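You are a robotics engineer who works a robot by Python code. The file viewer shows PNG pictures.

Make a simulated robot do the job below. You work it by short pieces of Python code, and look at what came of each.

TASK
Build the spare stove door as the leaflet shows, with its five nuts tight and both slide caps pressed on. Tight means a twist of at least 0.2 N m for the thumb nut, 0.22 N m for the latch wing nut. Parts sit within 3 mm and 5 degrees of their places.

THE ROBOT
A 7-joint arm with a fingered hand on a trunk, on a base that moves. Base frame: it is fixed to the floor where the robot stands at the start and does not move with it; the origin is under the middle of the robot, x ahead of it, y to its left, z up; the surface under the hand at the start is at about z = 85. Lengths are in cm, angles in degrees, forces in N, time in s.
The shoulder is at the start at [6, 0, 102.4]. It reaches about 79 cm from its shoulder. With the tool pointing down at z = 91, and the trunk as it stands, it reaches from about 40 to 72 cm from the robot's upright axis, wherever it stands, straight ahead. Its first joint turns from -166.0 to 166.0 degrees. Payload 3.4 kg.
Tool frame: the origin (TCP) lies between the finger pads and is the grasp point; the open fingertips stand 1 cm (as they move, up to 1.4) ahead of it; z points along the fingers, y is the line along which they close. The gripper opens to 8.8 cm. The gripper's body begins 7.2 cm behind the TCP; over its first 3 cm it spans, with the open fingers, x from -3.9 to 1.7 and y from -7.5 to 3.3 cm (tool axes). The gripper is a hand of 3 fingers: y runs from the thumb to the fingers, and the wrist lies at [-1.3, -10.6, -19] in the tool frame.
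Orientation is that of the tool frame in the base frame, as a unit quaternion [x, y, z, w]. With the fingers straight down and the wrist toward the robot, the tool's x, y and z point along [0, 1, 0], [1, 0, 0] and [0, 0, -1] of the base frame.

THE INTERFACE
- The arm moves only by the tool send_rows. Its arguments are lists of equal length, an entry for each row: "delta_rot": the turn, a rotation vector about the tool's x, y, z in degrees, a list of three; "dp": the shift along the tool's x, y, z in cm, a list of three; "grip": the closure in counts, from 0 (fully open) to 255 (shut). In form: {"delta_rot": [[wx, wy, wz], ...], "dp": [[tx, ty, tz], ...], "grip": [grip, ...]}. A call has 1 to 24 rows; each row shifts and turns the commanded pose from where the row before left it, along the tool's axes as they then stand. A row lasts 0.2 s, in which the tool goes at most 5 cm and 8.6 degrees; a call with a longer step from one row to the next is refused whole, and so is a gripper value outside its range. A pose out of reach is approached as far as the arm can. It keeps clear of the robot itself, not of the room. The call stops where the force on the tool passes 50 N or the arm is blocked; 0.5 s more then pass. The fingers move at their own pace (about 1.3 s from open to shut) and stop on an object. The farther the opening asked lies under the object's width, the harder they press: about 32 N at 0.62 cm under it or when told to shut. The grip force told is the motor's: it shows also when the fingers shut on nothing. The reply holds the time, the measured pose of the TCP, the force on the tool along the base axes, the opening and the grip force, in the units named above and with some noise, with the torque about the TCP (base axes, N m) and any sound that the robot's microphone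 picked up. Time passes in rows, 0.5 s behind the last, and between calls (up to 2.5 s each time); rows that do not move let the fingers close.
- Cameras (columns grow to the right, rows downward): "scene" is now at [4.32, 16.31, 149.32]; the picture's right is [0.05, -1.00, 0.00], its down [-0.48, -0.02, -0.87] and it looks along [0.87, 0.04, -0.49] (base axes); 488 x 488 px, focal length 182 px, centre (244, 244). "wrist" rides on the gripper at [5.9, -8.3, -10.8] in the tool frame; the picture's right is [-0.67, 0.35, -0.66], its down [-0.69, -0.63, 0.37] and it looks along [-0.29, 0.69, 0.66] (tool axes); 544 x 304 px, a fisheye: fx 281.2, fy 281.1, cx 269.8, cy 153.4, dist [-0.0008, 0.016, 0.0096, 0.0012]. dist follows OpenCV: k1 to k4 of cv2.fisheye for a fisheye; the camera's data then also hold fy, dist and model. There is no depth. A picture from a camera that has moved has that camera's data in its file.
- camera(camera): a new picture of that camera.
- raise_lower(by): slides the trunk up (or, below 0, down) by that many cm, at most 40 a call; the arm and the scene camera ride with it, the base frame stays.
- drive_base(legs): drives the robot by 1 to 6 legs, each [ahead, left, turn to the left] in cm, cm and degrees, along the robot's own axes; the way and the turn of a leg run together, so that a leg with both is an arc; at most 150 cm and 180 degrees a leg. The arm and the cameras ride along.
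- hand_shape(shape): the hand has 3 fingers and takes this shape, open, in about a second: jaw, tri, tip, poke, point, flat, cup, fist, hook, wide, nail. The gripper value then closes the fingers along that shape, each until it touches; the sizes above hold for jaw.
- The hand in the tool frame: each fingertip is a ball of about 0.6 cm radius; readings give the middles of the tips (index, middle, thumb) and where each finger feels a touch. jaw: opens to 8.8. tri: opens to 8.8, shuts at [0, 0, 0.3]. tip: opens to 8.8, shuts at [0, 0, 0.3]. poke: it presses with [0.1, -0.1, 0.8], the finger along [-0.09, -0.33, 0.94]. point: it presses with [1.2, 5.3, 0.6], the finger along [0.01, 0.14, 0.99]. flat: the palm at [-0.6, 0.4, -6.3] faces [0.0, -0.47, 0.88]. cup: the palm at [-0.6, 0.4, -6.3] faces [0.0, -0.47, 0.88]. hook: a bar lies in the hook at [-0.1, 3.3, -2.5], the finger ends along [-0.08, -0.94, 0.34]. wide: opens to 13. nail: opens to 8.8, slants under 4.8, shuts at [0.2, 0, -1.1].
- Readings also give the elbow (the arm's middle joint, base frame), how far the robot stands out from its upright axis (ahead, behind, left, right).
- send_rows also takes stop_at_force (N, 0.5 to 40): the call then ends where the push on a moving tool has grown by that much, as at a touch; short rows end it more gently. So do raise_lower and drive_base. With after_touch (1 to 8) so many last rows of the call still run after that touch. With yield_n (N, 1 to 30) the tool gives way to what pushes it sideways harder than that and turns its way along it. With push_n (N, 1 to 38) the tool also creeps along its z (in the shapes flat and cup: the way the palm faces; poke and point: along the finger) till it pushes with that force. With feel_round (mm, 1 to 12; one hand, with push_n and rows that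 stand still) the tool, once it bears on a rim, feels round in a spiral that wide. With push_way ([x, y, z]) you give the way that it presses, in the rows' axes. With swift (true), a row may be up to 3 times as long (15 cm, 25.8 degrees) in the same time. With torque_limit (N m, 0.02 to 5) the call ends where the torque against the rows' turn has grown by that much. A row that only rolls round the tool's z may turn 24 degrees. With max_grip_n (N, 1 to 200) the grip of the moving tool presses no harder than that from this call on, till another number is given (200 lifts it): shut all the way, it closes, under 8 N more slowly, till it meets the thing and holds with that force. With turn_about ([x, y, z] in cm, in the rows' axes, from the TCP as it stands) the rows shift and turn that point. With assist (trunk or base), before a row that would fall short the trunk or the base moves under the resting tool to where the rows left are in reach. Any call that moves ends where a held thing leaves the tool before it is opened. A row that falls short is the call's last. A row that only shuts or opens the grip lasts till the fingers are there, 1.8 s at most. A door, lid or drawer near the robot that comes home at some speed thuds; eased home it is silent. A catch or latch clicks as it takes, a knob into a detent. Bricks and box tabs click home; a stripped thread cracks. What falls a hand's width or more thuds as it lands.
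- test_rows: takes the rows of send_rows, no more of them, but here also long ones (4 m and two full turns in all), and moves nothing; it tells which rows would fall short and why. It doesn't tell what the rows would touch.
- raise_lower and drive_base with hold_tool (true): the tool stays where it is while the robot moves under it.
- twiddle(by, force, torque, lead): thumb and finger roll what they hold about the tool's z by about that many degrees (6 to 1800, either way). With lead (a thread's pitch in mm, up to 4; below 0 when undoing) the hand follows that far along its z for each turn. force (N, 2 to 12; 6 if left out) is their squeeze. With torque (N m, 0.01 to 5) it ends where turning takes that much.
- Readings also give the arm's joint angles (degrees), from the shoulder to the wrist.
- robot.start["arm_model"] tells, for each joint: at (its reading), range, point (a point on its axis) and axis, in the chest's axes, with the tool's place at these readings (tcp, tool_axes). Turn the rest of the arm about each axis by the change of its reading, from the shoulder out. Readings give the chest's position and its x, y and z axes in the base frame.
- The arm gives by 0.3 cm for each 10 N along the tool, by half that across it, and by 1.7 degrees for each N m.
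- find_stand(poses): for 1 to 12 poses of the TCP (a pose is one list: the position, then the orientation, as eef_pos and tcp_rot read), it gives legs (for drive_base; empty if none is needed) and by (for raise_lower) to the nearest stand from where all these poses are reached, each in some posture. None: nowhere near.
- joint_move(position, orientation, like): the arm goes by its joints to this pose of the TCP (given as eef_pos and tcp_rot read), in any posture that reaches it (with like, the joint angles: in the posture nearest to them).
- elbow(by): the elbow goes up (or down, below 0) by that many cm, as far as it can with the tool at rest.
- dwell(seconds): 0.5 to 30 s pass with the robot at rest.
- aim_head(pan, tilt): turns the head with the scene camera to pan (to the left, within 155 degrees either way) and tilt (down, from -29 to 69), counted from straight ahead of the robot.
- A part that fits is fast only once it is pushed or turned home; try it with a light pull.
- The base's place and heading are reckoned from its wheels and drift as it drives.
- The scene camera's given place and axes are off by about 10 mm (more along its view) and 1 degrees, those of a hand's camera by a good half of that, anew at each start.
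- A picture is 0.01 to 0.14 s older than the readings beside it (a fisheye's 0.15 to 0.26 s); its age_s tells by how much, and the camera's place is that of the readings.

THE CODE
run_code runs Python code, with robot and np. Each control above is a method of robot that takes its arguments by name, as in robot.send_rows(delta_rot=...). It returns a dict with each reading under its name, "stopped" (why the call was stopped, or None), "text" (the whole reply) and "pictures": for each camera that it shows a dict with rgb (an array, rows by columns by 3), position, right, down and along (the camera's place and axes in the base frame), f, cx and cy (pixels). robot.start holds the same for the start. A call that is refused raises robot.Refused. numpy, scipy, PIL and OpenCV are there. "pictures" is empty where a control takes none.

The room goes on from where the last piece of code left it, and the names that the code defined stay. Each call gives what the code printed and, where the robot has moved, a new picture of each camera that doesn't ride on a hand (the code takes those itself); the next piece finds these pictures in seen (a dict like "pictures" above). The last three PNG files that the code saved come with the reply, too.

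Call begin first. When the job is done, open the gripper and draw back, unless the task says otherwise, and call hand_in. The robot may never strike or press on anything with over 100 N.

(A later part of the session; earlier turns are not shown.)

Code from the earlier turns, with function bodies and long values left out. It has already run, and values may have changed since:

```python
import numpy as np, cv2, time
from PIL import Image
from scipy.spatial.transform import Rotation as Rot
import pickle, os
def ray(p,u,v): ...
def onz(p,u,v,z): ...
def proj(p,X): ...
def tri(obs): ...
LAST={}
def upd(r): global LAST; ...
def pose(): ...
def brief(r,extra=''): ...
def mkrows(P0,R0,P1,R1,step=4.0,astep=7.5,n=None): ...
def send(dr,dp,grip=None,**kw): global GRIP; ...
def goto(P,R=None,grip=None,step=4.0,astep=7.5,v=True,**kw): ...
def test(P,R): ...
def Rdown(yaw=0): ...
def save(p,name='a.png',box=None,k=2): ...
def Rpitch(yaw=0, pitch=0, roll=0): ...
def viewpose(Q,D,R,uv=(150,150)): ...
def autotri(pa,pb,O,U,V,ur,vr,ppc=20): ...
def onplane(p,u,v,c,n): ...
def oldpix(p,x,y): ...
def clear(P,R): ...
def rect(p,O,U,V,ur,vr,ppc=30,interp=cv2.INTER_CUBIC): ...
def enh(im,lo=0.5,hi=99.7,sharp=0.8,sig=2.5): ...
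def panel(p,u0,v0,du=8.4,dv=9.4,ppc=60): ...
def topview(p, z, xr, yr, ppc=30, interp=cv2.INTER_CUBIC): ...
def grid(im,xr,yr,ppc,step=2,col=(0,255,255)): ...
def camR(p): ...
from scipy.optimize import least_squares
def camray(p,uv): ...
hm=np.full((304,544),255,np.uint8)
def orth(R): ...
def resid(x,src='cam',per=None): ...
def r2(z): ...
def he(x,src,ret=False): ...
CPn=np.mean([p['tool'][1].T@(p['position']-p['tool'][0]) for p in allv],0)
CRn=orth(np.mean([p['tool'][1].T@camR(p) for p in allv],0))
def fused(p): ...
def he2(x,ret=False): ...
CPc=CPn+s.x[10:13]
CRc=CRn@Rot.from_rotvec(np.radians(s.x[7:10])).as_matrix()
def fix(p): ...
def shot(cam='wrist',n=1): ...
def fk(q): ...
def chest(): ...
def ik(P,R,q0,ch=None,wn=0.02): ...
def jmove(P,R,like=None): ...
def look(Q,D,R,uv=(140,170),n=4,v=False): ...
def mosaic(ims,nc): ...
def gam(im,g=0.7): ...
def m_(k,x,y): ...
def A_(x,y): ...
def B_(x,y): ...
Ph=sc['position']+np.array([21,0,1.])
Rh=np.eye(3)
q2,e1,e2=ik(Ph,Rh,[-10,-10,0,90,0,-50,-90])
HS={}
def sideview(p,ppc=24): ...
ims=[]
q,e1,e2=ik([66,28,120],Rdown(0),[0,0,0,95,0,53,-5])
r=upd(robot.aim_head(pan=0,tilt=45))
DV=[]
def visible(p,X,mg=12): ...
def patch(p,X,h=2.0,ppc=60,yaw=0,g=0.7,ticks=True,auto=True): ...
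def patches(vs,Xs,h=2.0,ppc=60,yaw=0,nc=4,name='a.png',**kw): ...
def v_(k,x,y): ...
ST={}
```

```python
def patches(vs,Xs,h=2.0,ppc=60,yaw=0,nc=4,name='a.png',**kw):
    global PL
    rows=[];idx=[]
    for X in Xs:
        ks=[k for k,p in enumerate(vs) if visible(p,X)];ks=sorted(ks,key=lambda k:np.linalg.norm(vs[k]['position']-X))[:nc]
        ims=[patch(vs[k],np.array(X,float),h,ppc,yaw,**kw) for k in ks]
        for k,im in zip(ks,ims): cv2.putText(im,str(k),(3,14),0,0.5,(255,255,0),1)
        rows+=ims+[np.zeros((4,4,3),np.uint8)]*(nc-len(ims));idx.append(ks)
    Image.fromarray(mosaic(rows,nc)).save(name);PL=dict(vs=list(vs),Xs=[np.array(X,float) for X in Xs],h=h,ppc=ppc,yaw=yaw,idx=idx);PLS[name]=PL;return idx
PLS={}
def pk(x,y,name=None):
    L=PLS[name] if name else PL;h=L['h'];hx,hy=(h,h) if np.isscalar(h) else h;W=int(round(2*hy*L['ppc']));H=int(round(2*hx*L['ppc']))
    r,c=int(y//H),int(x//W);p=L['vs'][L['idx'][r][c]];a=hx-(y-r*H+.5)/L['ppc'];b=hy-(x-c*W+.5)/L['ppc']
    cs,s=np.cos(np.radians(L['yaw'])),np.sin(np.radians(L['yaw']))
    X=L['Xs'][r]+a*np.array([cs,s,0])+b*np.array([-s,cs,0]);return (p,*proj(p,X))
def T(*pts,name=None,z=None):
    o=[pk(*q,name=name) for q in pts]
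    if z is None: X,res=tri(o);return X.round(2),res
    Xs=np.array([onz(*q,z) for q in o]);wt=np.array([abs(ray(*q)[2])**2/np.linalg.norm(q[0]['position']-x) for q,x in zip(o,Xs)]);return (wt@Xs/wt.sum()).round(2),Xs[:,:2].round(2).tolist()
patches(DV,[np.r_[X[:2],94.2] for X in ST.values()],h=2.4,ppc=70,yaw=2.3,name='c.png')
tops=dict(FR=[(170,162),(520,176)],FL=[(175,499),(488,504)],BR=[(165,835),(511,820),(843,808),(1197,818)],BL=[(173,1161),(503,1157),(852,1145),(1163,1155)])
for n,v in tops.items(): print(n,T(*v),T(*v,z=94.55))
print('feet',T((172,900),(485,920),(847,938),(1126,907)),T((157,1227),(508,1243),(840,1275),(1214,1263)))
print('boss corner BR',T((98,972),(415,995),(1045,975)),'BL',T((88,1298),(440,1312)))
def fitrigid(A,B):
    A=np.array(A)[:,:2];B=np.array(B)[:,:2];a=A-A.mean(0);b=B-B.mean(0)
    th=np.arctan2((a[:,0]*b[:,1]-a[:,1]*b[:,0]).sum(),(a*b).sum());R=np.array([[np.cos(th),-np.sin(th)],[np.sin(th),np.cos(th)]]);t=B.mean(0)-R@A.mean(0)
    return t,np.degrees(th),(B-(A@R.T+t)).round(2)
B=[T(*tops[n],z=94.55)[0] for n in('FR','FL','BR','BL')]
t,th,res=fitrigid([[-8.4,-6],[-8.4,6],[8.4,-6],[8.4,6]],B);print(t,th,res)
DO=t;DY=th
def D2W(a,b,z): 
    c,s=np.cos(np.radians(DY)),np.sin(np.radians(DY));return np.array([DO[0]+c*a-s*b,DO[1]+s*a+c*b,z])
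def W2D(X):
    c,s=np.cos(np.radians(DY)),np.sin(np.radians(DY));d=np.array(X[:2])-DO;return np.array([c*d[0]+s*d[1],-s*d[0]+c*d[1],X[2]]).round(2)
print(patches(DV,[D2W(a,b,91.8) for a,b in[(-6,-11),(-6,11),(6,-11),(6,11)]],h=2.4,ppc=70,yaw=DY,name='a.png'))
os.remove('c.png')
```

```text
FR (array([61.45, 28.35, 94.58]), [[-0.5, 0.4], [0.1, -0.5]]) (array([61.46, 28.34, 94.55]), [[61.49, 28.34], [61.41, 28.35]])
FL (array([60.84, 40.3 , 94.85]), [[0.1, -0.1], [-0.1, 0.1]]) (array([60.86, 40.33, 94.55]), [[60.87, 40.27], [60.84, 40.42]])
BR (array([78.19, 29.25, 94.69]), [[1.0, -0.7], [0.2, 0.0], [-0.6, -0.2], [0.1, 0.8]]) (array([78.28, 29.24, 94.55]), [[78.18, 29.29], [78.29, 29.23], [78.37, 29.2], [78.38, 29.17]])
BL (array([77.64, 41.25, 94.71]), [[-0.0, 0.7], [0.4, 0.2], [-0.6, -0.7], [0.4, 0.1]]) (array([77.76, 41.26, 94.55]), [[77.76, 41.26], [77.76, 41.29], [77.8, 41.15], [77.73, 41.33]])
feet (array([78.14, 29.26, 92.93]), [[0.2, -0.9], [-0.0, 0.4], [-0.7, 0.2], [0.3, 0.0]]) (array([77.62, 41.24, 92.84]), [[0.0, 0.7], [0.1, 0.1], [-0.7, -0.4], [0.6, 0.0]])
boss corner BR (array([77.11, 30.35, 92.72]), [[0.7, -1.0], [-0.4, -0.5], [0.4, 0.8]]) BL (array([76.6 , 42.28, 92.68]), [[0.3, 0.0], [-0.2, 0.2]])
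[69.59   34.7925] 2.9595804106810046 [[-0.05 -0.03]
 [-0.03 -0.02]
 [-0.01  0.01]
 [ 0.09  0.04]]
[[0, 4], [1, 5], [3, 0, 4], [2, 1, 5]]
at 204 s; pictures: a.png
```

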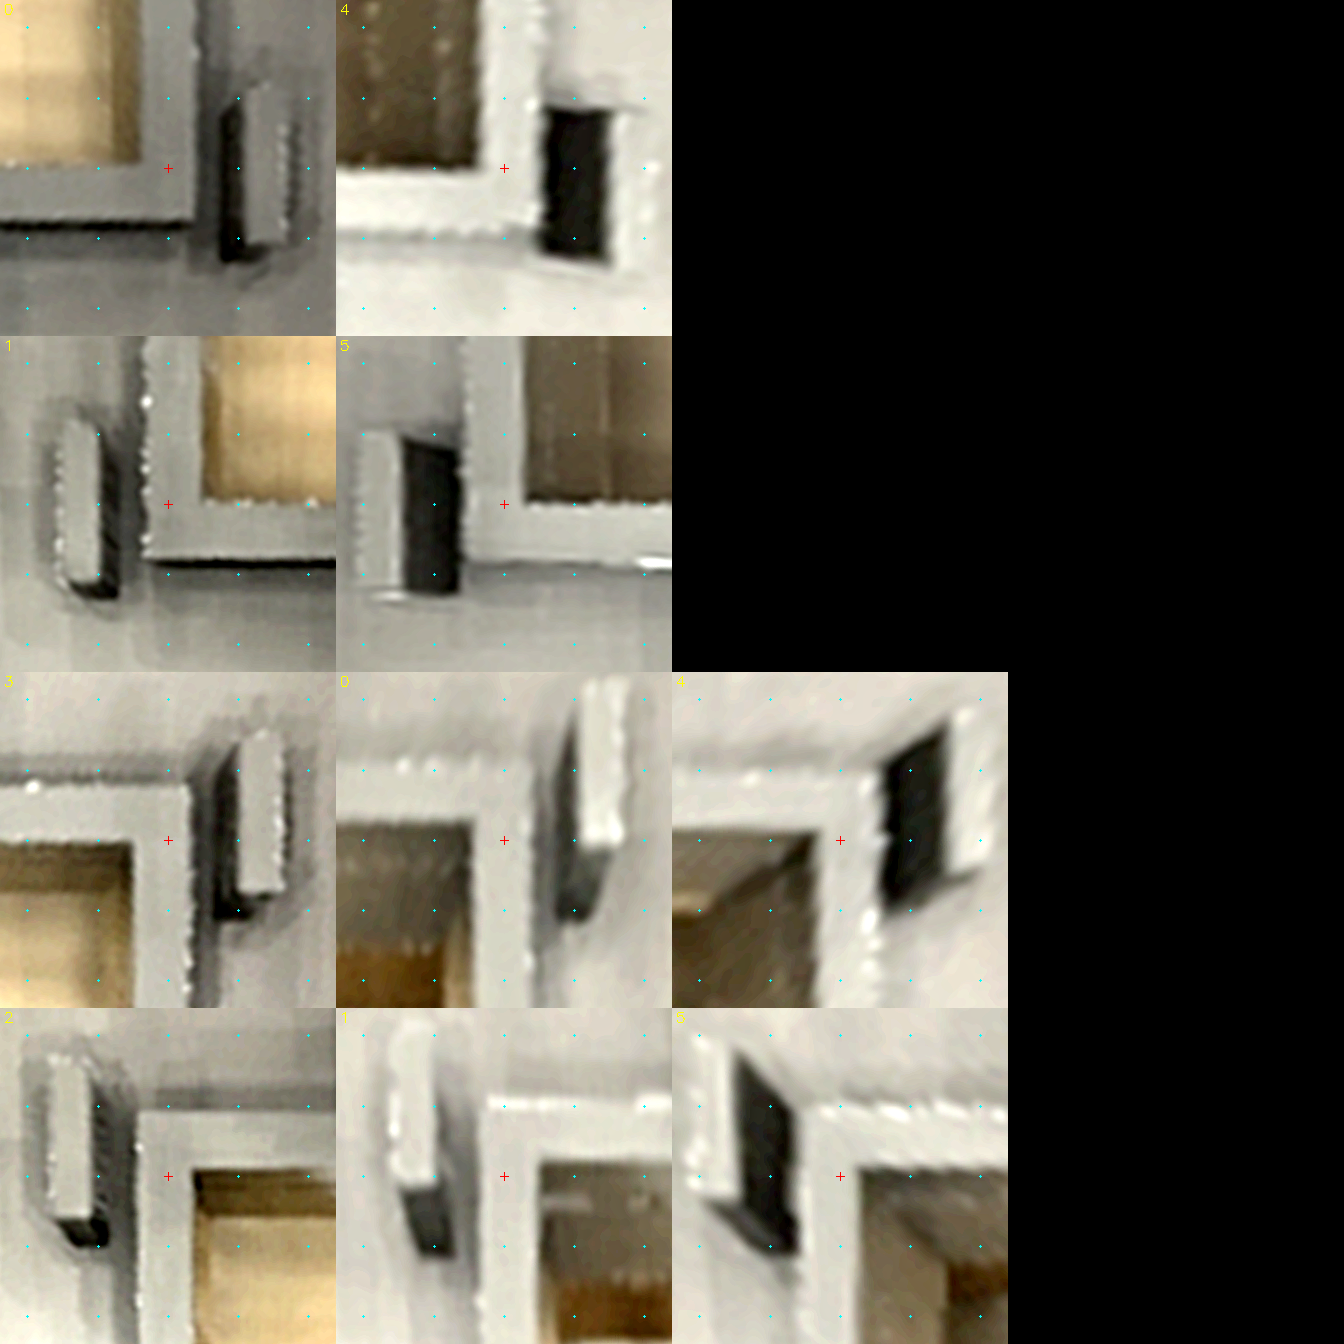

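```python
for n,v in dict(inFR=[(140,164),(481,170)],inFL=[(203,503),(525,505)],inBR=[(134,843),(472,820),(820,831)],inBL=[(192,1168),(538,1161),(862,1168)],outBR=[(190,785),(533,762)],outBL=[(138,1110),(482,1097)],
  ribtopFR=[(245,244),(609,261)],ribtopFL=[(99,583),(402,594)],ribtopBR=[(238,893),(581,845),(949,873)],ribtopBL=[(92,1218),(437,1186),(738,1201)],ribfootBR=[(214,920),(556,922)],ribfootBL=[(108,1246),(456,1257)]).items():
    X,res=T(*v);print(n,W2D(X),res)
GV=[]
r=goto([68,38,108],Rpitch(20,0),v=False)
for Q,yaw,pit,D in [((72,60,87),25,0,27),((72,72,87),25,3,26),((56,72,87),30,-5,27),((56,60,87),20,-5,27),((70,66,87),-20,0,29)]:
    p=look(Q,D,Rpitch(yaw,pit),(130,190))
    if p: GV.append(p);print(p['P'].round(1),LAST['joint angles'])
print(patches(GV,[(69.3,56.2,87.6),(68.1,79.3,87.6),(83.5,56.9,87.6),(82.3,80,87.6)],h=2.4,ppc=70,yaw=DY,name='a.png',g=1))
print(patches(GV,[(50.7,55,87.6),(49.7,78.2,87.6),(65,55.8,87.6),(64,79,87.6)],h=2.4,ppc=70,yaw=DY,name='b.png',g=1))
```

```text
inFR [ -6.01 -10.57  91.98] [[-0.2, 0.1], [0.1, -0.2]]
inFL [-6.08 10.44 92.25] [[0.1, -0.2], [-0.2, 0.1]]
inBR [  5.87 -10.44  92.23] [[0.3, -0.8], [-0.4, 0.1], [0.3, 0.4]]
inBL [ 6.01 10.55 92.02] [[0.4, 0.9], [-0.7, -0.5], [0.4, 0.0]]
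outBR [  6.55 -11.23  92.4 ] [[0.7, 0.2], [-0.5, -0.2]]
outBL [ 6.78 11.3  92.2 ] [[0.5, 0.7], [-0.4, -0.5]]
ribtopFR [ -7.26 -11.9   92.55] [[-0.0, 0.0], [0.0, -0.0]]
ribtopFL [-7.34 11.75 92.91] [[-0.1, 0.1], [0.1, -0.0]]
ribtopBR [  4.98 -11.76  92.84] [[0.8, -0.8], [-0.8, -0.0], [0.4, 0.4]]
ribtopBL [ 5.08 11.83 92.76] [[0.3, 1.0], [-0.6, -0.5], [0.4, 0.1]]
ribfootBR [  4.88 -11.73  91.72] [[0.5, 0.2], [-0.4, -0.2]]
ribfootBL [ 5.08 11.82 91.49] [[0.7, 0.9], [-0.6, -0.7]]
[ 73.6  54.6 100.9] [-3.7, 42.9, 3.0, 64.8, 15.5, 38.7, -28.8]
[ 73.4  66.4 100. ] [-19.2, 46.7, -1.9, 61.3, 10.5, 32.5, -13.4]
[ 59.1  67.1 100.7] [-26.2, 21.5, -1.8, 96.8, 6.7, 29.7, -10.2]
[ 58.3  54.9 101.1] [-13.5, 11.4, -3.8, 110.1, 13.5, 27.5, -20.4]
[ 66.4  61.  102.7] [-45.7, 33.2, -29.7, 81.9, -13.4, 41.5, 52.1]
[[0, 4, 2], [1, 2, 0], [0, 1, 4], [1, 4, 0, 2]]
[[3], [2], [0, 4, 3], [1, 2, 3]]
at 216 s; pictures: scene, a.png, b.png
```

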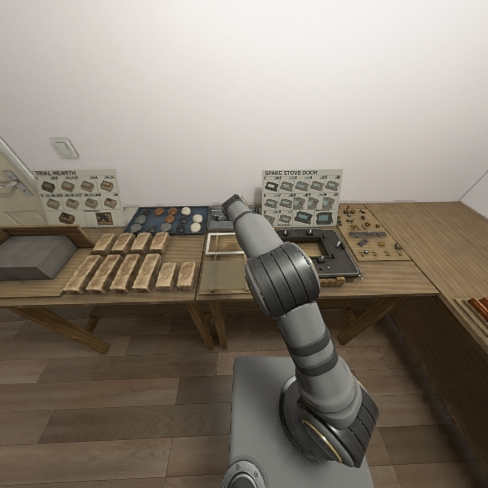

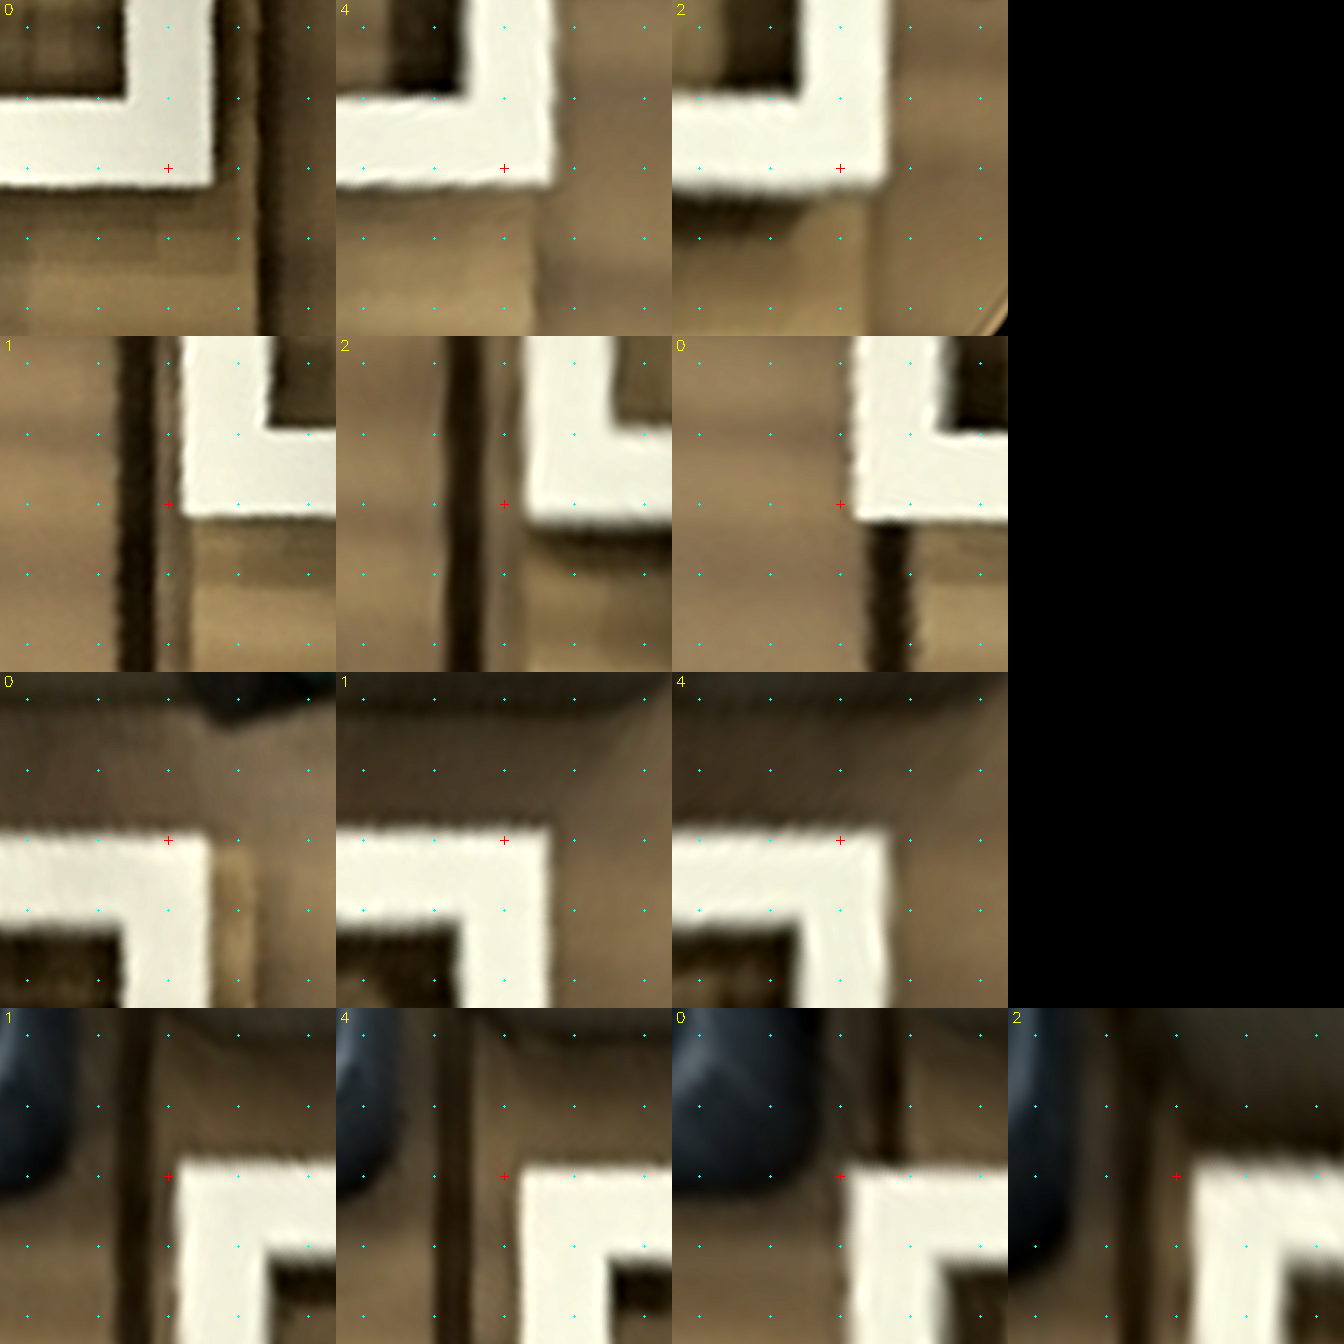

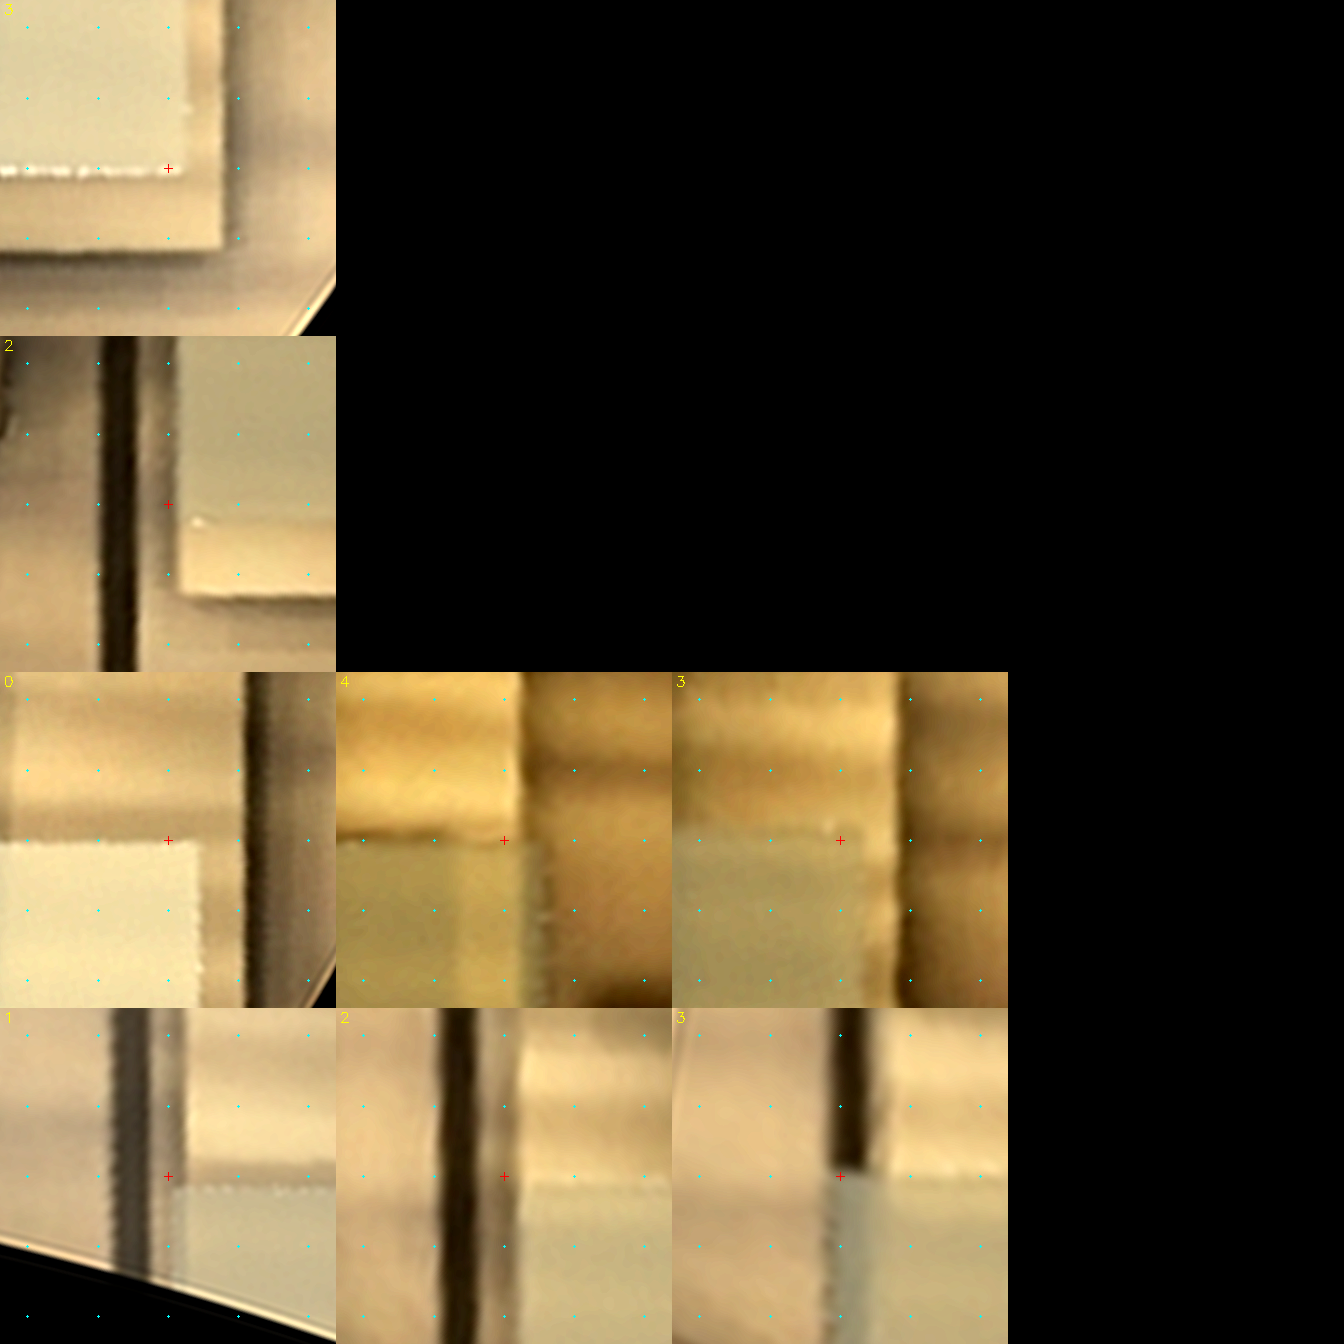

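```python
go=dict(FR=[(213,186),(553,183),(886,187)],FL=[(184,517),(526,522),(857,520)],BR=[(210,833),(549,830),(888,832)],BL=[(177,1161),(521,1168),(850,1168),(1195,1163)])
gi=dict(FR=[(126,98),(466,97),(801,95)],FL=[(268,429),(611,427),(943,432)],BR=[(122,928),(459,925),(801,923)],BL=[(267,1259),(609,1261),(944,1264),(1284,1263)])
for n in go: print(n,T(*go[n],name='a.png'),T(*gi[n],name='a.png'))
B=[T(*go[n],name='a.png',z=87.6)[0] for n in go]+[T(*gi[n],name='a.png',z=87.6)[0] for n in go]
A=[[-7.2,-11.7],[-7.2,11.7],[7.2,-11.7],[7.2,11.7],[-6,-10.5],[-6,10.5],[6,-10.5],[6,10.5]]
GK=fitrigid(A,B);print(GK)
print(T((199,843),(545,843),(862,826),name='b.png'),T((175,1187),(830,1170),name='b.png'))
B=[T((186,171),name='b.png',z=87.75)[0],T((178,522),name='b.png',z=87.75)[0],T((199,843),(545,843),(862,826),name='b.png',z=87.75)[0],T((175,1187),(830,1170),name='b.png',z=87.75)[0]]
GL=fitrigid(A[:4],B);print(GL,B)
xr=(46,88);yr=(52,84)
Image.fromarray(mosaic([grid(topview(p,87.3,xr,yr,16),xr,yr,16,2) for p in GV],3)).save('a.png')
```

```text
FR (array([69.07, 55.52, 87.62]), [[0.2, 0.1], [-0.3, 0.2], [0.2, -0.1]]) (array([70.24, 56.84, 87.69]), [[0.0, 0.0], [-0.1, 0.0], [0.1, 0.0]])
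FL (array([67.89, 79.01, 87.6 ]), [[-0.2, 0.5], [0.1, -0.4], [0.1, 0.1]]) (array([69.19, 77.82, 87.69]), [[0.0, 0.6], [-0.1, -0.3], [0.1, -0.2]])
BR (array([83.53, 56.3 , 87.73]), [[0.1, -0.1], [-0.0, 0.2], [-0.1, -0.1]]) (array([82.15, 57.48, 87.71]), [[0.2, -0.1], [0.2, 0.3], [-0.3, 0.1]])
BL (array([82.29, 79.7 , 87.78]), [[-0.2, 0.7], [0.0, -0.2], [0.1, -0.1], [0.0, -0.3]]) (array([81.11, 78.42, 87.65]), [[0.0, 0.6], [-0.1, 0.1], [0.1, -0.1], [0.0, -0.3]])
(array([75.7475, 67.6525]), np.float64(2.903981411895423), array([[-0.07, -0.08],
       [-0.07,  0.06],
       [ 0.11, -0.07],
       [ 0.11,  0.11],
       [-0.01, -0.04],
       [ 0.02,  0.04],
       [-0.03, -0.02],
       [-0.06,  0.01]]))
(array([64.93, 55.45, 88.03]), [[-0.6, -0.8], [0.0, -0.2], [0.4, 0.7]]) (array([63.79, 78.69, 88.09]), [[-0.3, -0.4], [0.2, 0.2]])
(array([57.2425, 66.7425]), np.float64(2.895114347533326), array([[ 0.01,  0.06],
       [-0.02, -0.08],
       [-0.02, -0.05],
       [ 0.04,  0.08]])) [array([50.65, 54.75, 87.75]), array([49.44, 77.98, 87.75]), array([65.  , 55.37, 87.75]), array([63.88, 78.87, 87.75])]
at 216 s; pictures: a.png
```

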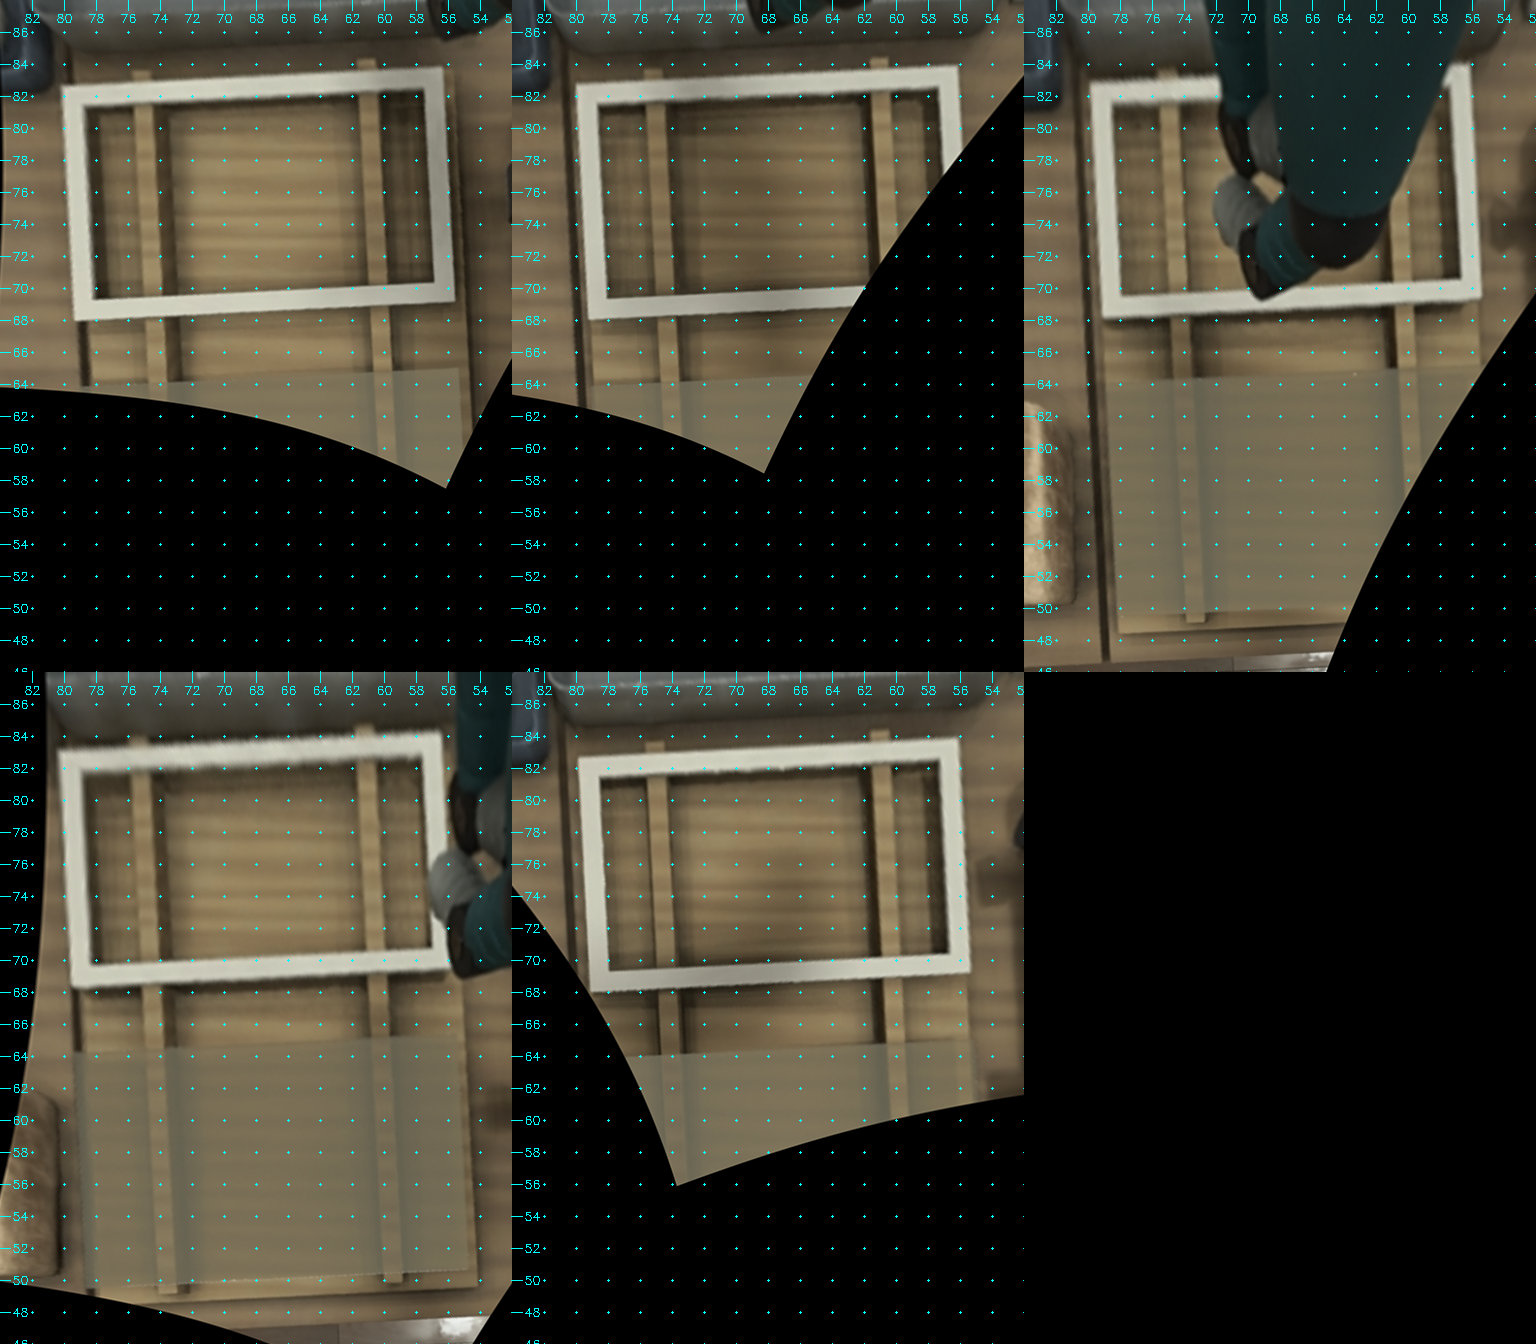

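```python
r=upd(robot.hand_shape(shape='jaw'));GRIP=0
r=goto([68,67.3,96],Rdown(2.9),grip=170)
def fkpose(r=None):
    r=r or LAST;P_,R_,_,_=fk(r['joint angles']);return np.array(r['chest position'])+np.array(r['chest axes']).T@P_
def campose():
    p=robot.camera(camera='wrist')['pictures']['wrist'];R=orth(camR(p))@CRn.T;return p['position']-R@CPn,R
def rv(R,R0): return np.degrees(Rot.from_matrix(R@R0.T).as_rotvec())
for d in [0,0,0.02,-0.02,0.05,-0.05,0.1,-0.1,0.2,-0.2,0.5,-0.5,1,-1,1,-1]:
    r=send([[0,0,0]],[[0,d,0]]);c=campose()
    print(d,r['eef_pos'],c[0].round(2),fkpose().round(2),rv(pose()[1],Rdown(2.9)).round(2),rv(c[1],Rdown(2.9)).round(2),r['ft_force'],r['clock'])
```

```text
goto eef_pos=[67.86, 67.34, 96.08] tcp_rot=[0.689, 0.724, -0.002, 0.003] ft_force=[-0.3, -0.3, 0.0] torque=[0.0, 0.04, 0.01] finger_gap=2.71 finger_force=0.1   joints allow a turn about the tool's z of: [60.0, -90.0]
0 [67.84, 67.29, 96.09] [67.8  67.34 95.98] [67.99 67.27 96.05] [-0.24 -0.09  0.02] [-0.3  -0.04  0.02] [0.6, 0.1, 0.0] 219.0
0 [67.83, 67.29, 96.09] [67.8  67.34 95.99] [67.99 67.27 96.05] [-0.24 -0.09  0.02] [-0.3  -0.04  0.  ] [-0.4, -0.8, 0.9] 219.3
0.02 [67.83, 67.29, 96.1] [67.8  67.34 95.99] [67.99 67.27 96.05] [-0.24 -0.09  0.02] [-0.3  -0.04 -0.  ] [0.7, 1.3, 0.0] 219.6
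-0.02 [67.83, 67.29, 96.1] [67.8  67.34 95.99] [67.99 67.27 96.05] [-0.24 -0.09  0.02] [-0.3  -0.04 -0.  ] [0.1, -0.5, -0.2] 219.9
0.05 [67.92, 67.32, 96.03] [67.97 67.27 96.02] [68.06 67.35 95.98] [-0.24 -0.09  0.02] [-0.39 -0.11  0.05] [0.6, -0.2, -0.8] 220.4
-0.05 [67.92, 67.32, 96.04] [67.97 67.27 96.03] [68.1  67.38 96.06] [-0.24 -0.09  0.02] [-0.37 -0.13  0.05] [-0.2, 0.4, -0.1] 220.6
0.1 [68.04, 67.37, 96.19] [68.04 67.45 96.15] [68.14 67.39 96.05] [-0.24 -0.09  0.02] [-0.26 -0.05  0.01] [0.0, 0.2, 0.3] 221.2
-0.1 [68.04, 67.37, 96.18] [68.05 67.45 96.14] [68.22 67.33 96.12] [-0.24 -0.09  0.02] [-0.25 -0.05  0.01] [1.2, -0.7, 0.6] 221.4
0.2 [68.1, 67.24, 96.08] [68.1  67.29 96.02] [68.28 67.38 96.16] [-0.24 -0.09  0.02] [-0.32 -0.08 -0.03] [0.4, 0.2, 0.7] 222.0
-0.2 [67.87, 67.4, 96.16] [67.92 67.34 96.07] [68.07 67.35 96.09] [-0.24 -0.09  0.02] [-0.29 -0.04  0.01] [-0.2, 0.4, 0.6] 222.7
0.5 [68.42, 67.45, 96.24] [68.45 67.29 95.97] [68.51 67.43 96.06] [-0.24 -0.09  0.02] [-0.29 -0.08  0.  ] [-0.6, 0.1, -0.6] 223.2
-0.5 [67.99, 67.3, 96.1] [67.9  67.33 96.05] [68.1  67.37 96.14] [-0.24 -0.09  0.02] [-0.31 -0.06 -0.06] [-0.4, 1.0, 0.1] 223.7
1 [69.04, 67.26, 96.11] [68.95 67.31 95.91] [69.09 67.36 96.  ] [-0.24 -0.09  0.02] [-0.3   0.02 -0.04] [0.7, 0.0, 0.9] 224.5
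-1 [67.92, 67.35, 96.05] [67.93 67.28 96.05] [68.09 67.37 96.09] [-0.24 -0.09  0.02] [-0.17 -0.12  0.07] [0.4, -0.5, -0.3] 225.2
1 [69.06, 67.36, 95.98] [68.91 67.37 96.14] [69.09 67.36 96.  ] [-0.24 -0.09  0.02] [-0.36 -0.04  0.03] [-0.3, -0.4, 0.5] 225.9
-1 [68.01, 67.39, 96.07] [67.96 67.24 95.98] [68.04 67.33 96.02] [-0.24 -0.09  0.02] [-0.26 -0.22  0.04] [-0.4, -0.8, -0.2] 226.6
at 227 s; pictures: scene
```

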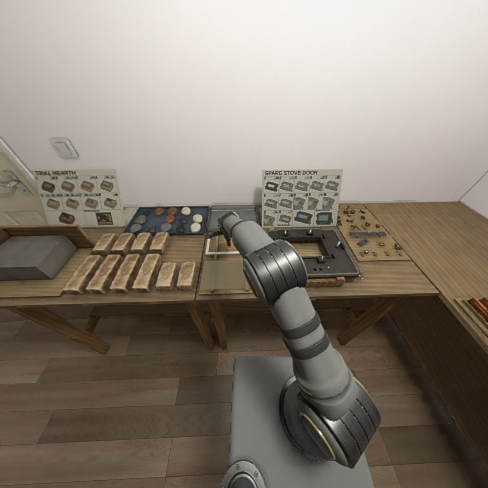

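```python
EST=dict(P=None,R=None,vp=1,vr=1,last=None)
def meas():
    P,Rt=pose();C,Rc=campose();return (P+C)/2,orth(Rt+Rc)
def est_reset():
    P,R=meas();EST.update(P=P,R=R,vp=0.045**2,vr=0.05**2,last=pose()[0])
def est_update(dist=0,ang=0):
    EST['vp']+=min(0.004*dist+0.004*ang,0.08)**2+0.004**2;EST['vr']+=min(0.004*dist+0.006*ang,0.1)**2+0.004**2
    if np.linalg.norm(pose()[0]-EST['last'])<0.025 : return
    P,R=meas();EST['last']=pose()[0]
    if np.linalg.norm(LAST['ft_force'])>4.5 and np.linalg.norm(P-EST['P'])<1.5: return
    if np.linalg.norm(P-EST['P'])>0.35 or np.linalg.norm(rv(R,EST['R']))>0.8: est_reset();return
    k=EST['vp']/(EST['vp']+0.045**2);EST['P']=EST['P']+k*(P-EST['P']);EST['vp']*=1-k
    k=EST['vr']/(EST['vr']+0.06**2);EST['R']=Rot.from_rotvec(np.radians(k*rv(R,EST['R']))).as_matrix()@EST['R'];EST['vr']*=1-k
def send(dr,dp,grip=None,**kw):
    global GRIP
    if grip is None: grip=GRIP
    g=[int(grip)]*len(dr) if np.isscalar(grip) else [int(x) for x in grip]
    r=upd(robot.send_rows(delta_rot=[[float(x) for x in a] for a in dr],dp=[[float(x) for x in a] for a in dp],grip=g,**kw));GRIP=g[-1]
    if r.get('stopped') or 'out of reach' in r['text'] or any(k in kw for k in('push_n','yield_n','turn_about','assist')): est_reset()
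    else:
        for a,b in zip(dr,dp): EST['P']=EST['P']+EST['R']@np.array(b,float);EST['R']=EST['R']@Rot.from_rotvec(np.radians(a)).as_matrix()
        est_update(np.linalg.norm(np.sum(dp,0)),np.linalg.norm(np.sum(dr,0)))
    return r
def cur(): return EST['P'].copy(),EST['R'].copy()
def goto(P,R=None,grip=None,step=4.0,astep=7.5,v=False,fine=0,**kw):
    P0,R0=cur()
    if R is None:R=R0
    dr,dp=mkrows(P0,R0,np.array(P,float),R,step,astep)
    for i in range(0,len(dr),24):
        r=send(dr[i:i+24],dp[i:i+24],grip,**kw)
        if r.get('stopped') or 'out of reach' in r['text']: v=True;break
    else:
        for _ in range(fine):
            for dz in(0.4,0):
                dr,dp=mkrows(*cur(),np.array(P,float)+[0,0,dz],R,n=1);r=send(dr+[[0,0,0]],dp+[[0,0,0]],grip)
    if v: brief(r,'goto')
    return r
def rel(d,**kw): return goto(cur()[0]+np.array(d,float),**kw)
def wait(s=0.5):
    return upd(robot.dwell(seconds=s))
def ctl(name,**kw):
    global GRIP
    r=upd(getattr(robot,name)(**kw))
    if name=='hand_shape': GRIP=0
    else: est_reset()
    return r
def jmove(P,R,like=None):
    kw={} if like is None else dict(like=[float(x) for x in like])
    r=ctl('joint_move',position=[float(x) for x in P],orientation=Rot.from_matrix(R).as_quat().tolist(),**kw);brief(r,'jm');print(r['joint angles']);return r
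def shot(cam='wrist',n=3):
    p=dict(robot.camera(camera=cam)['pictures'][cam]); p['tool']=pose(); p['base']=LAST.get('robot x, y, heading');p['tips']=LAST.get('fingertips')
    acc=p['rgb'].astype(np.float32)
    for i in range(n-1): acc+=robot.camera(camera=cam)['pictures'][cam]['rgb']
    p['rgb']=np.round(acc/n).astype(np.uint8)
    if cam=='wrist':
        fix(p);P,R=cur()
        if np.linalg.norm(P-p['P'])<0.2 and np.linalg.norm(LAST['ft_force'])<4.5:
            p['P']=P;p['R']=R;p['position']=P+R@CPc;p['right'],p['down'],p['along']=(R@CRc).T
    return p
def look(Q,D,R,uv=(140,170),n=3,v=False,fine=1):
    P=viewpose(Q,D,R,uv);t=test(P,R)
    if not t.startswith('every'): print('unreach',P,t[:200]);return None
    r=goto(P,R,v=v,fine=fine);wait(0.5);return shot(n=n)
def grip(g,**kw):
    r=send([[0,0,0]],[[0,0,0]],g,**kw);return r
def g4(gap): return int(np.clip(round((8.8-gap)/8.8*255),0,255))
def mf(s=0.8):
    r=wait(s);return np.array(r['mean force'])
def tipsW():
    P,R=cur();return (P+np.array(LAST['fingertips'])@R.T).round(2)
est_reset()
r=goto([75,67.5,89],Rdown(2.9),grip=170,fine=1);print(cur()[0],LAST['fingertips'],mf())
r=goto([75,67.5,86],step=0.15,stop_at_force=2);print(r['text']);print(mf(),tipsW())
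r=rel([0,0,3])
```

```text
[75.03404962 67.51014822 89.01613606] [[0.51, 2.12, 0.3], [-0.95, 2.04, 0.32], [-0.04, -2.2, 0.33]] [ 0.25 -0.03  0.16]
goto eef_pos=[75.13, 67.46, 86.78] tcp_rot=[0.689, 0.725, 0.0, 0.0] ft_force=[0.2, 0.6, -0.5] torque=[-0.03, 0.0, -0.01] finger_gap=2.9 finger_force=0.0 STOP: stopped in row 18: the force on the tool changed by as much as was asked; the commanded pose now lies on the row's line, as far along as the tool got joints allow a turn about the tool's z of: [20.0, -50.0] | stopped in row 18: the force on the tool changed by as much as was asked; the commanded pose now lies on the row's line, as far along as the tool got
clock: 233.5
eef_pos: [75.13, 67.46, 86.78]
tcp_rot: [0.689, 0.725, 0.0, 0.0]
ft_force: [0.2, 0.6, -0.5]
torque: [-0.03, 0.0, -0.01]
finger_gap: 2.9
finger_force: 0.0
shape: jaw
fingertips: [[0.51, 2.12, 0.3], [-0.95, 2.04, 0.32], [0.07, -2.06, 0.12]]
joint angles: [-28.1, 67.9, -11.6, 48.2, -6.9, 30.2, 29.1]
elbow: [36.69, 55.76, 116.11]
joints allow a turn about the tool's z of: [20.0, -50.0]
trunk travel left (down, up): [-56.7, 2.3]
robot x, y, heading: [7.76, 43.76, 0.1]
stands out: [72.2, 26.2, 30.5, 25.3]
chest position: [8.18, 44.26, 109.41]
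chest axes: [[1.0, 0.0006, -0.0001], [-0.0006, 1.0, -0.001], [0.0001, 0.001, 1.0]]
head pan, tilt: [0.1, 45.0]
stopped in row 18: the force on the tool changed by as much as was asked; the commanded pose now lies on the row's line, as far along as the tool got
[-0.11 -0.09  0.  ] [[77.17 68.09 86.51]
 [77.17 66.63 86.49]
 [73.02 67.44 86.7 ]]
at 235 s; pictures: scene
```

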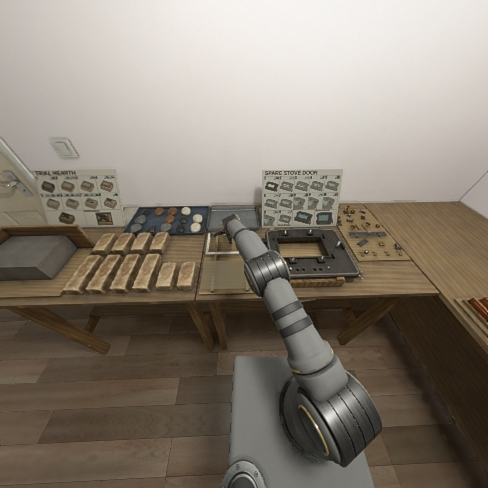

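```python
def F2W(F,a,b,z):
    c,s=np.cos(np.radians(F[1])),np.sin(np.radians(F[1]));return np.array([F[0][0]+c*a-s*b,F[0][1]+s*a+c*b,z])
Pg=F2W(GK,-6.6,0,87.87)
r=goto(Pg+[0,0,2.5],Rdown(2.9),grip=175,fine=2)
r=goto(Pg,step=0.5,stop_at_force=4);wait(0.5);print(cur()[0],Pg,tipsW())
pa=shot()
r=grip(255,max_grip_n=14);r=wait(0.6);brief(r);print(r['fingertips'],tipsW())
pb=shot()
save(mosaic([pa['rgb'][:,:400],pb['rgb'][:,:400]],2),'a.png',k=2)
```

```text
[69.15897762 67.30717326 87.87453554] [69.15597546 67.31812856 87.87      ] [[71.09 67.97 87.61]
 [71.24 66.46 87.56]
 [67.13 67.19 87.74]]
 eef_pos=[69.21, 67.25, 87.95] tcp_rot=[0.689, 0.725, 0.001, 0.001] ft_force=[0.0, -0.1, 0.1] torque=[-0.03, -0.01, 0.0] finger_gap=0.76 finger_force=14.0   mean force: [0.07, -0.1, 0.27] | touch: [[0.56, 0.5, 0.3], [-0.91, 0.5, 0.37], [-0.05, -0.68, 0.26]]
[[0.5, 0.84, 0.35], [-0.87, 0.87, 0.21], [0.04, -1.12, 0.2]] [[69.97 67.85 87.52]
 [70.07 66.48 87.67]
 [68.04 67.29 87.67]]
at 243 s; pictures: scene, a.png
```

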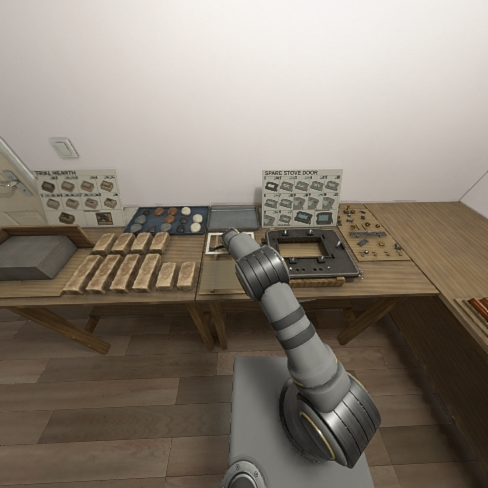

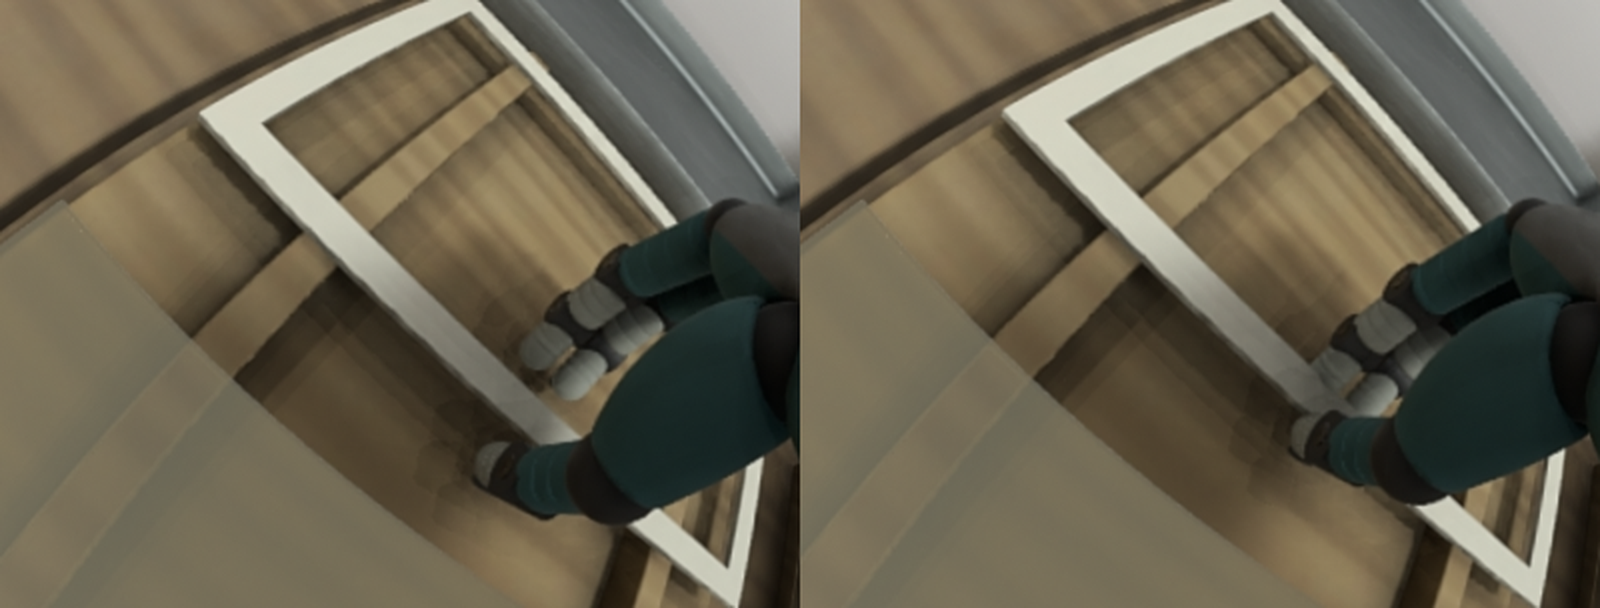

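```python
from scipy.ndimage import map_coordinates
r=rel([0,0,3],step=0.6);r=wait(0.6);brief(r);pc=shot()
def draw(p,polys,k=3,box=(0,0,420,304),col=(255,0,0),g=0.85,im=None):
    if im is None: im=np.array(Image.fromarray(gam(p['rgb'],g)).crop(box).resize((int((box[2]-box[0])*k),int((box[3]-box[1])*k)),Image.LANCZOS))
    for X in polys:
        X=np.array(X,float)
        if len(X)==1: uv=(proj(p,X)[0]+.5-box[:2])*k-.5;cv2.drawMarker(im,tuple(int(round(a)) for a in uv),col,cv2.MARKER_CROSS,9,1);continue
        Y=np.concatenate([np.linspace(X[i],X[i+1],max(2,int(np.linalg.norm(X[i+1]-X[i])*2))) for i in range(len(X)-1)])
        uv=(proj(p,Y)+.5-box[:2])*k-.5;cv2.polylines(im,[np.round(uv*8).astype(np.int32)],False,col,1,cv2.LINE_AA,3)
    return im
def rectpoly(a,b,z): return np.array([[-a,-b,z],[a,-b,z],[a,b,z],[-a,b,z],[-a,-b,z]],float)
def circ(c,r,n=24): t=np.linspace(0,2*np.pi,n+1);return np.array(c,float)+np.stack([r*np.cos(t),r*np.sin(t),0*t],1)
def Rz(a): return Rot.from_euler('z',a,degrees=True).as_matrix()
def sil_samples(loops,t,Cobj,ds=0.4):
    # loops: (polygon xy, +1 if material is inside / -1 for hole); top at z=0, bottom at z=-t
    S=[]
    for poly,sg in loops:
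        for i in range(len(poly)-1):
            a,b=poly[i,:2],poly[i+1,:2];L=np.linalg.norm(b-a);d=(b-a)/L;nrm=sg*np.array([d[1],-d[0]]);n=max(1,int(L/ds))
            for s in (np.arange(n)+.5)/n:
                q=a+(b-a)*s;z=-t if (Cobj[:2]-q)@nrm>0 else 0
                S.append(np.r_[q,z,d,0,nrm,0])
    return np.array(S)
def edgefit(p,loops,t,O,R,feat,mask=None,free=(0,1,2,3,4,5),rng=(8,5,3,2),ds=0.4,prior=None,thr=4):
    F=cv2.GaussianBlur(feat.astype(np.float32),(0,0),0.7);O=np.array(O,float);O0=O.copy();R0=R.copy()
    for rg in rng:
        S=sil_samples(loops,t,R.T@(p['position']-O),ds);X=O+S[:,:3]@R.T;uv=proj(p,X);tg=proj(p,X+0.05*S[:,3:6]@R.T)-uv;tg/=np.linalg.norm(tg,axis=1)[:,None]
        nr=np.stack([tg[:,1],-tg[:,0]],1);nr*=np.sign(((proj(p,X+0.05*S[:,6:9]@R.T)-uv)*nr).sum(1))[:,None]
        ok=(uv[:,0]>4)&(uv[:,0]<539)&(uv[:,1]>4)&(uv[:,1]<299)&((X-p['position'])@p['along']>1)
        if mask is not None: ok&=mask[np.clip(uv[:,1].astype(int),0,303),np.clip(uv[:,0].astype(int),0,543)]>0
        S,uv,nr=S[ok],uv[ok],nr[ok];ss=np.arange(-rg,rg+.01,.25);Q=uv[:,None]+ss[None,:,None]*nr[:,None]
        g=map_coordinates(F,[Q[...,1]-.5*nr[:,None,1],Q[...,0]-.5*nr[:,None,0]],order=1,mode='nearest')-map_coordinates(F,[Q[...,1]+.5*nr[:,None,1],Q[...,0]+.5*nr[:,None,0]],order=1,mode='nearest')
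        j=g.argmax(1);ok=(g.max(1)>thr)&(j>0)&(j<len(ss)-1);tgt=(uv+ss[j][:,None]*nr)[ok];S,nr=S[ok],nr[ok]
        def ap(x):
            z=np.zeros(6);z[list(free)]=x;return O+z[:3],Rot.from_rotvec(np.radians(z[3:])).as_matrix()@R
        def f(x):
            o,r_=ap(x);e=((proj(p,o+S[:,:3]@r_.T)-tgt)*nr).sum(1)
            return e if prior is None else np.r_[e,np.r_[o-O0,rv(r_,R0)]/np.array(prior)*0.5]
        s=least_squares(f,np.zeros(len(free)),loss='soft_l1',f_scale=0.4);O,R=ap(s.x)
    return O,R,(len(S),np.median(np.abs(s.fun)).round(2))
GLOOPS=[(rectpoly(7.2,11.7,0),1),(rectpoly(6,10.5,0),-1)]
gm=np.full((304,544),255,np.uint8);cv2.fillPoly(gm,[np.array([[200,170],[300,110],[350,92],[544,120],[544,304],[395,304],[385,235],[330,262],[230,245]])],0)
for p,dz in((pa,0),(pb,0),(pc,3)):
    O,R,info=edgefit(p,GLOOPS,0.3,np.r_[GK[0],87.68+dz],Rz(GK[1]),p['rgb'][...,2],gm);print(O.round(2),rv(R,np.eye(3)).round(2),info)
Image.fromarray(draw(pc,[O+l[0]@R.T for l in GLOOPS])).save('a.png')
```

```text
eef_pos=[69.21, 67.32, 90.86] tcp_rot=[0.689, 0.725, 0.0, 0.0] ft_force=[0.0, -0.4, -1.1] torque=[-0.02, 0.02, 0.01] finger_gap=0.76 finger_force=13.9   mean force: [-0.24, -0.1, -0.12] | touch: [[0.51, 0.5, 0.35], [-0.9, 0.54, 0.23], [0.02, -0.71, 0.24]]
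[75.85 67.78 87.73] [-1.03 -0.38  2.22] (156, np.float64(0.54))
[75.92 67.7  87.77] [-0.57  0.21  2.32] (148, np.float64(0.44))
[75.76 67.62 90.34] [-0.28  3.75  2.41] (170, np.float64(0.41))
at 245 s; pictures: scene, a.png
```

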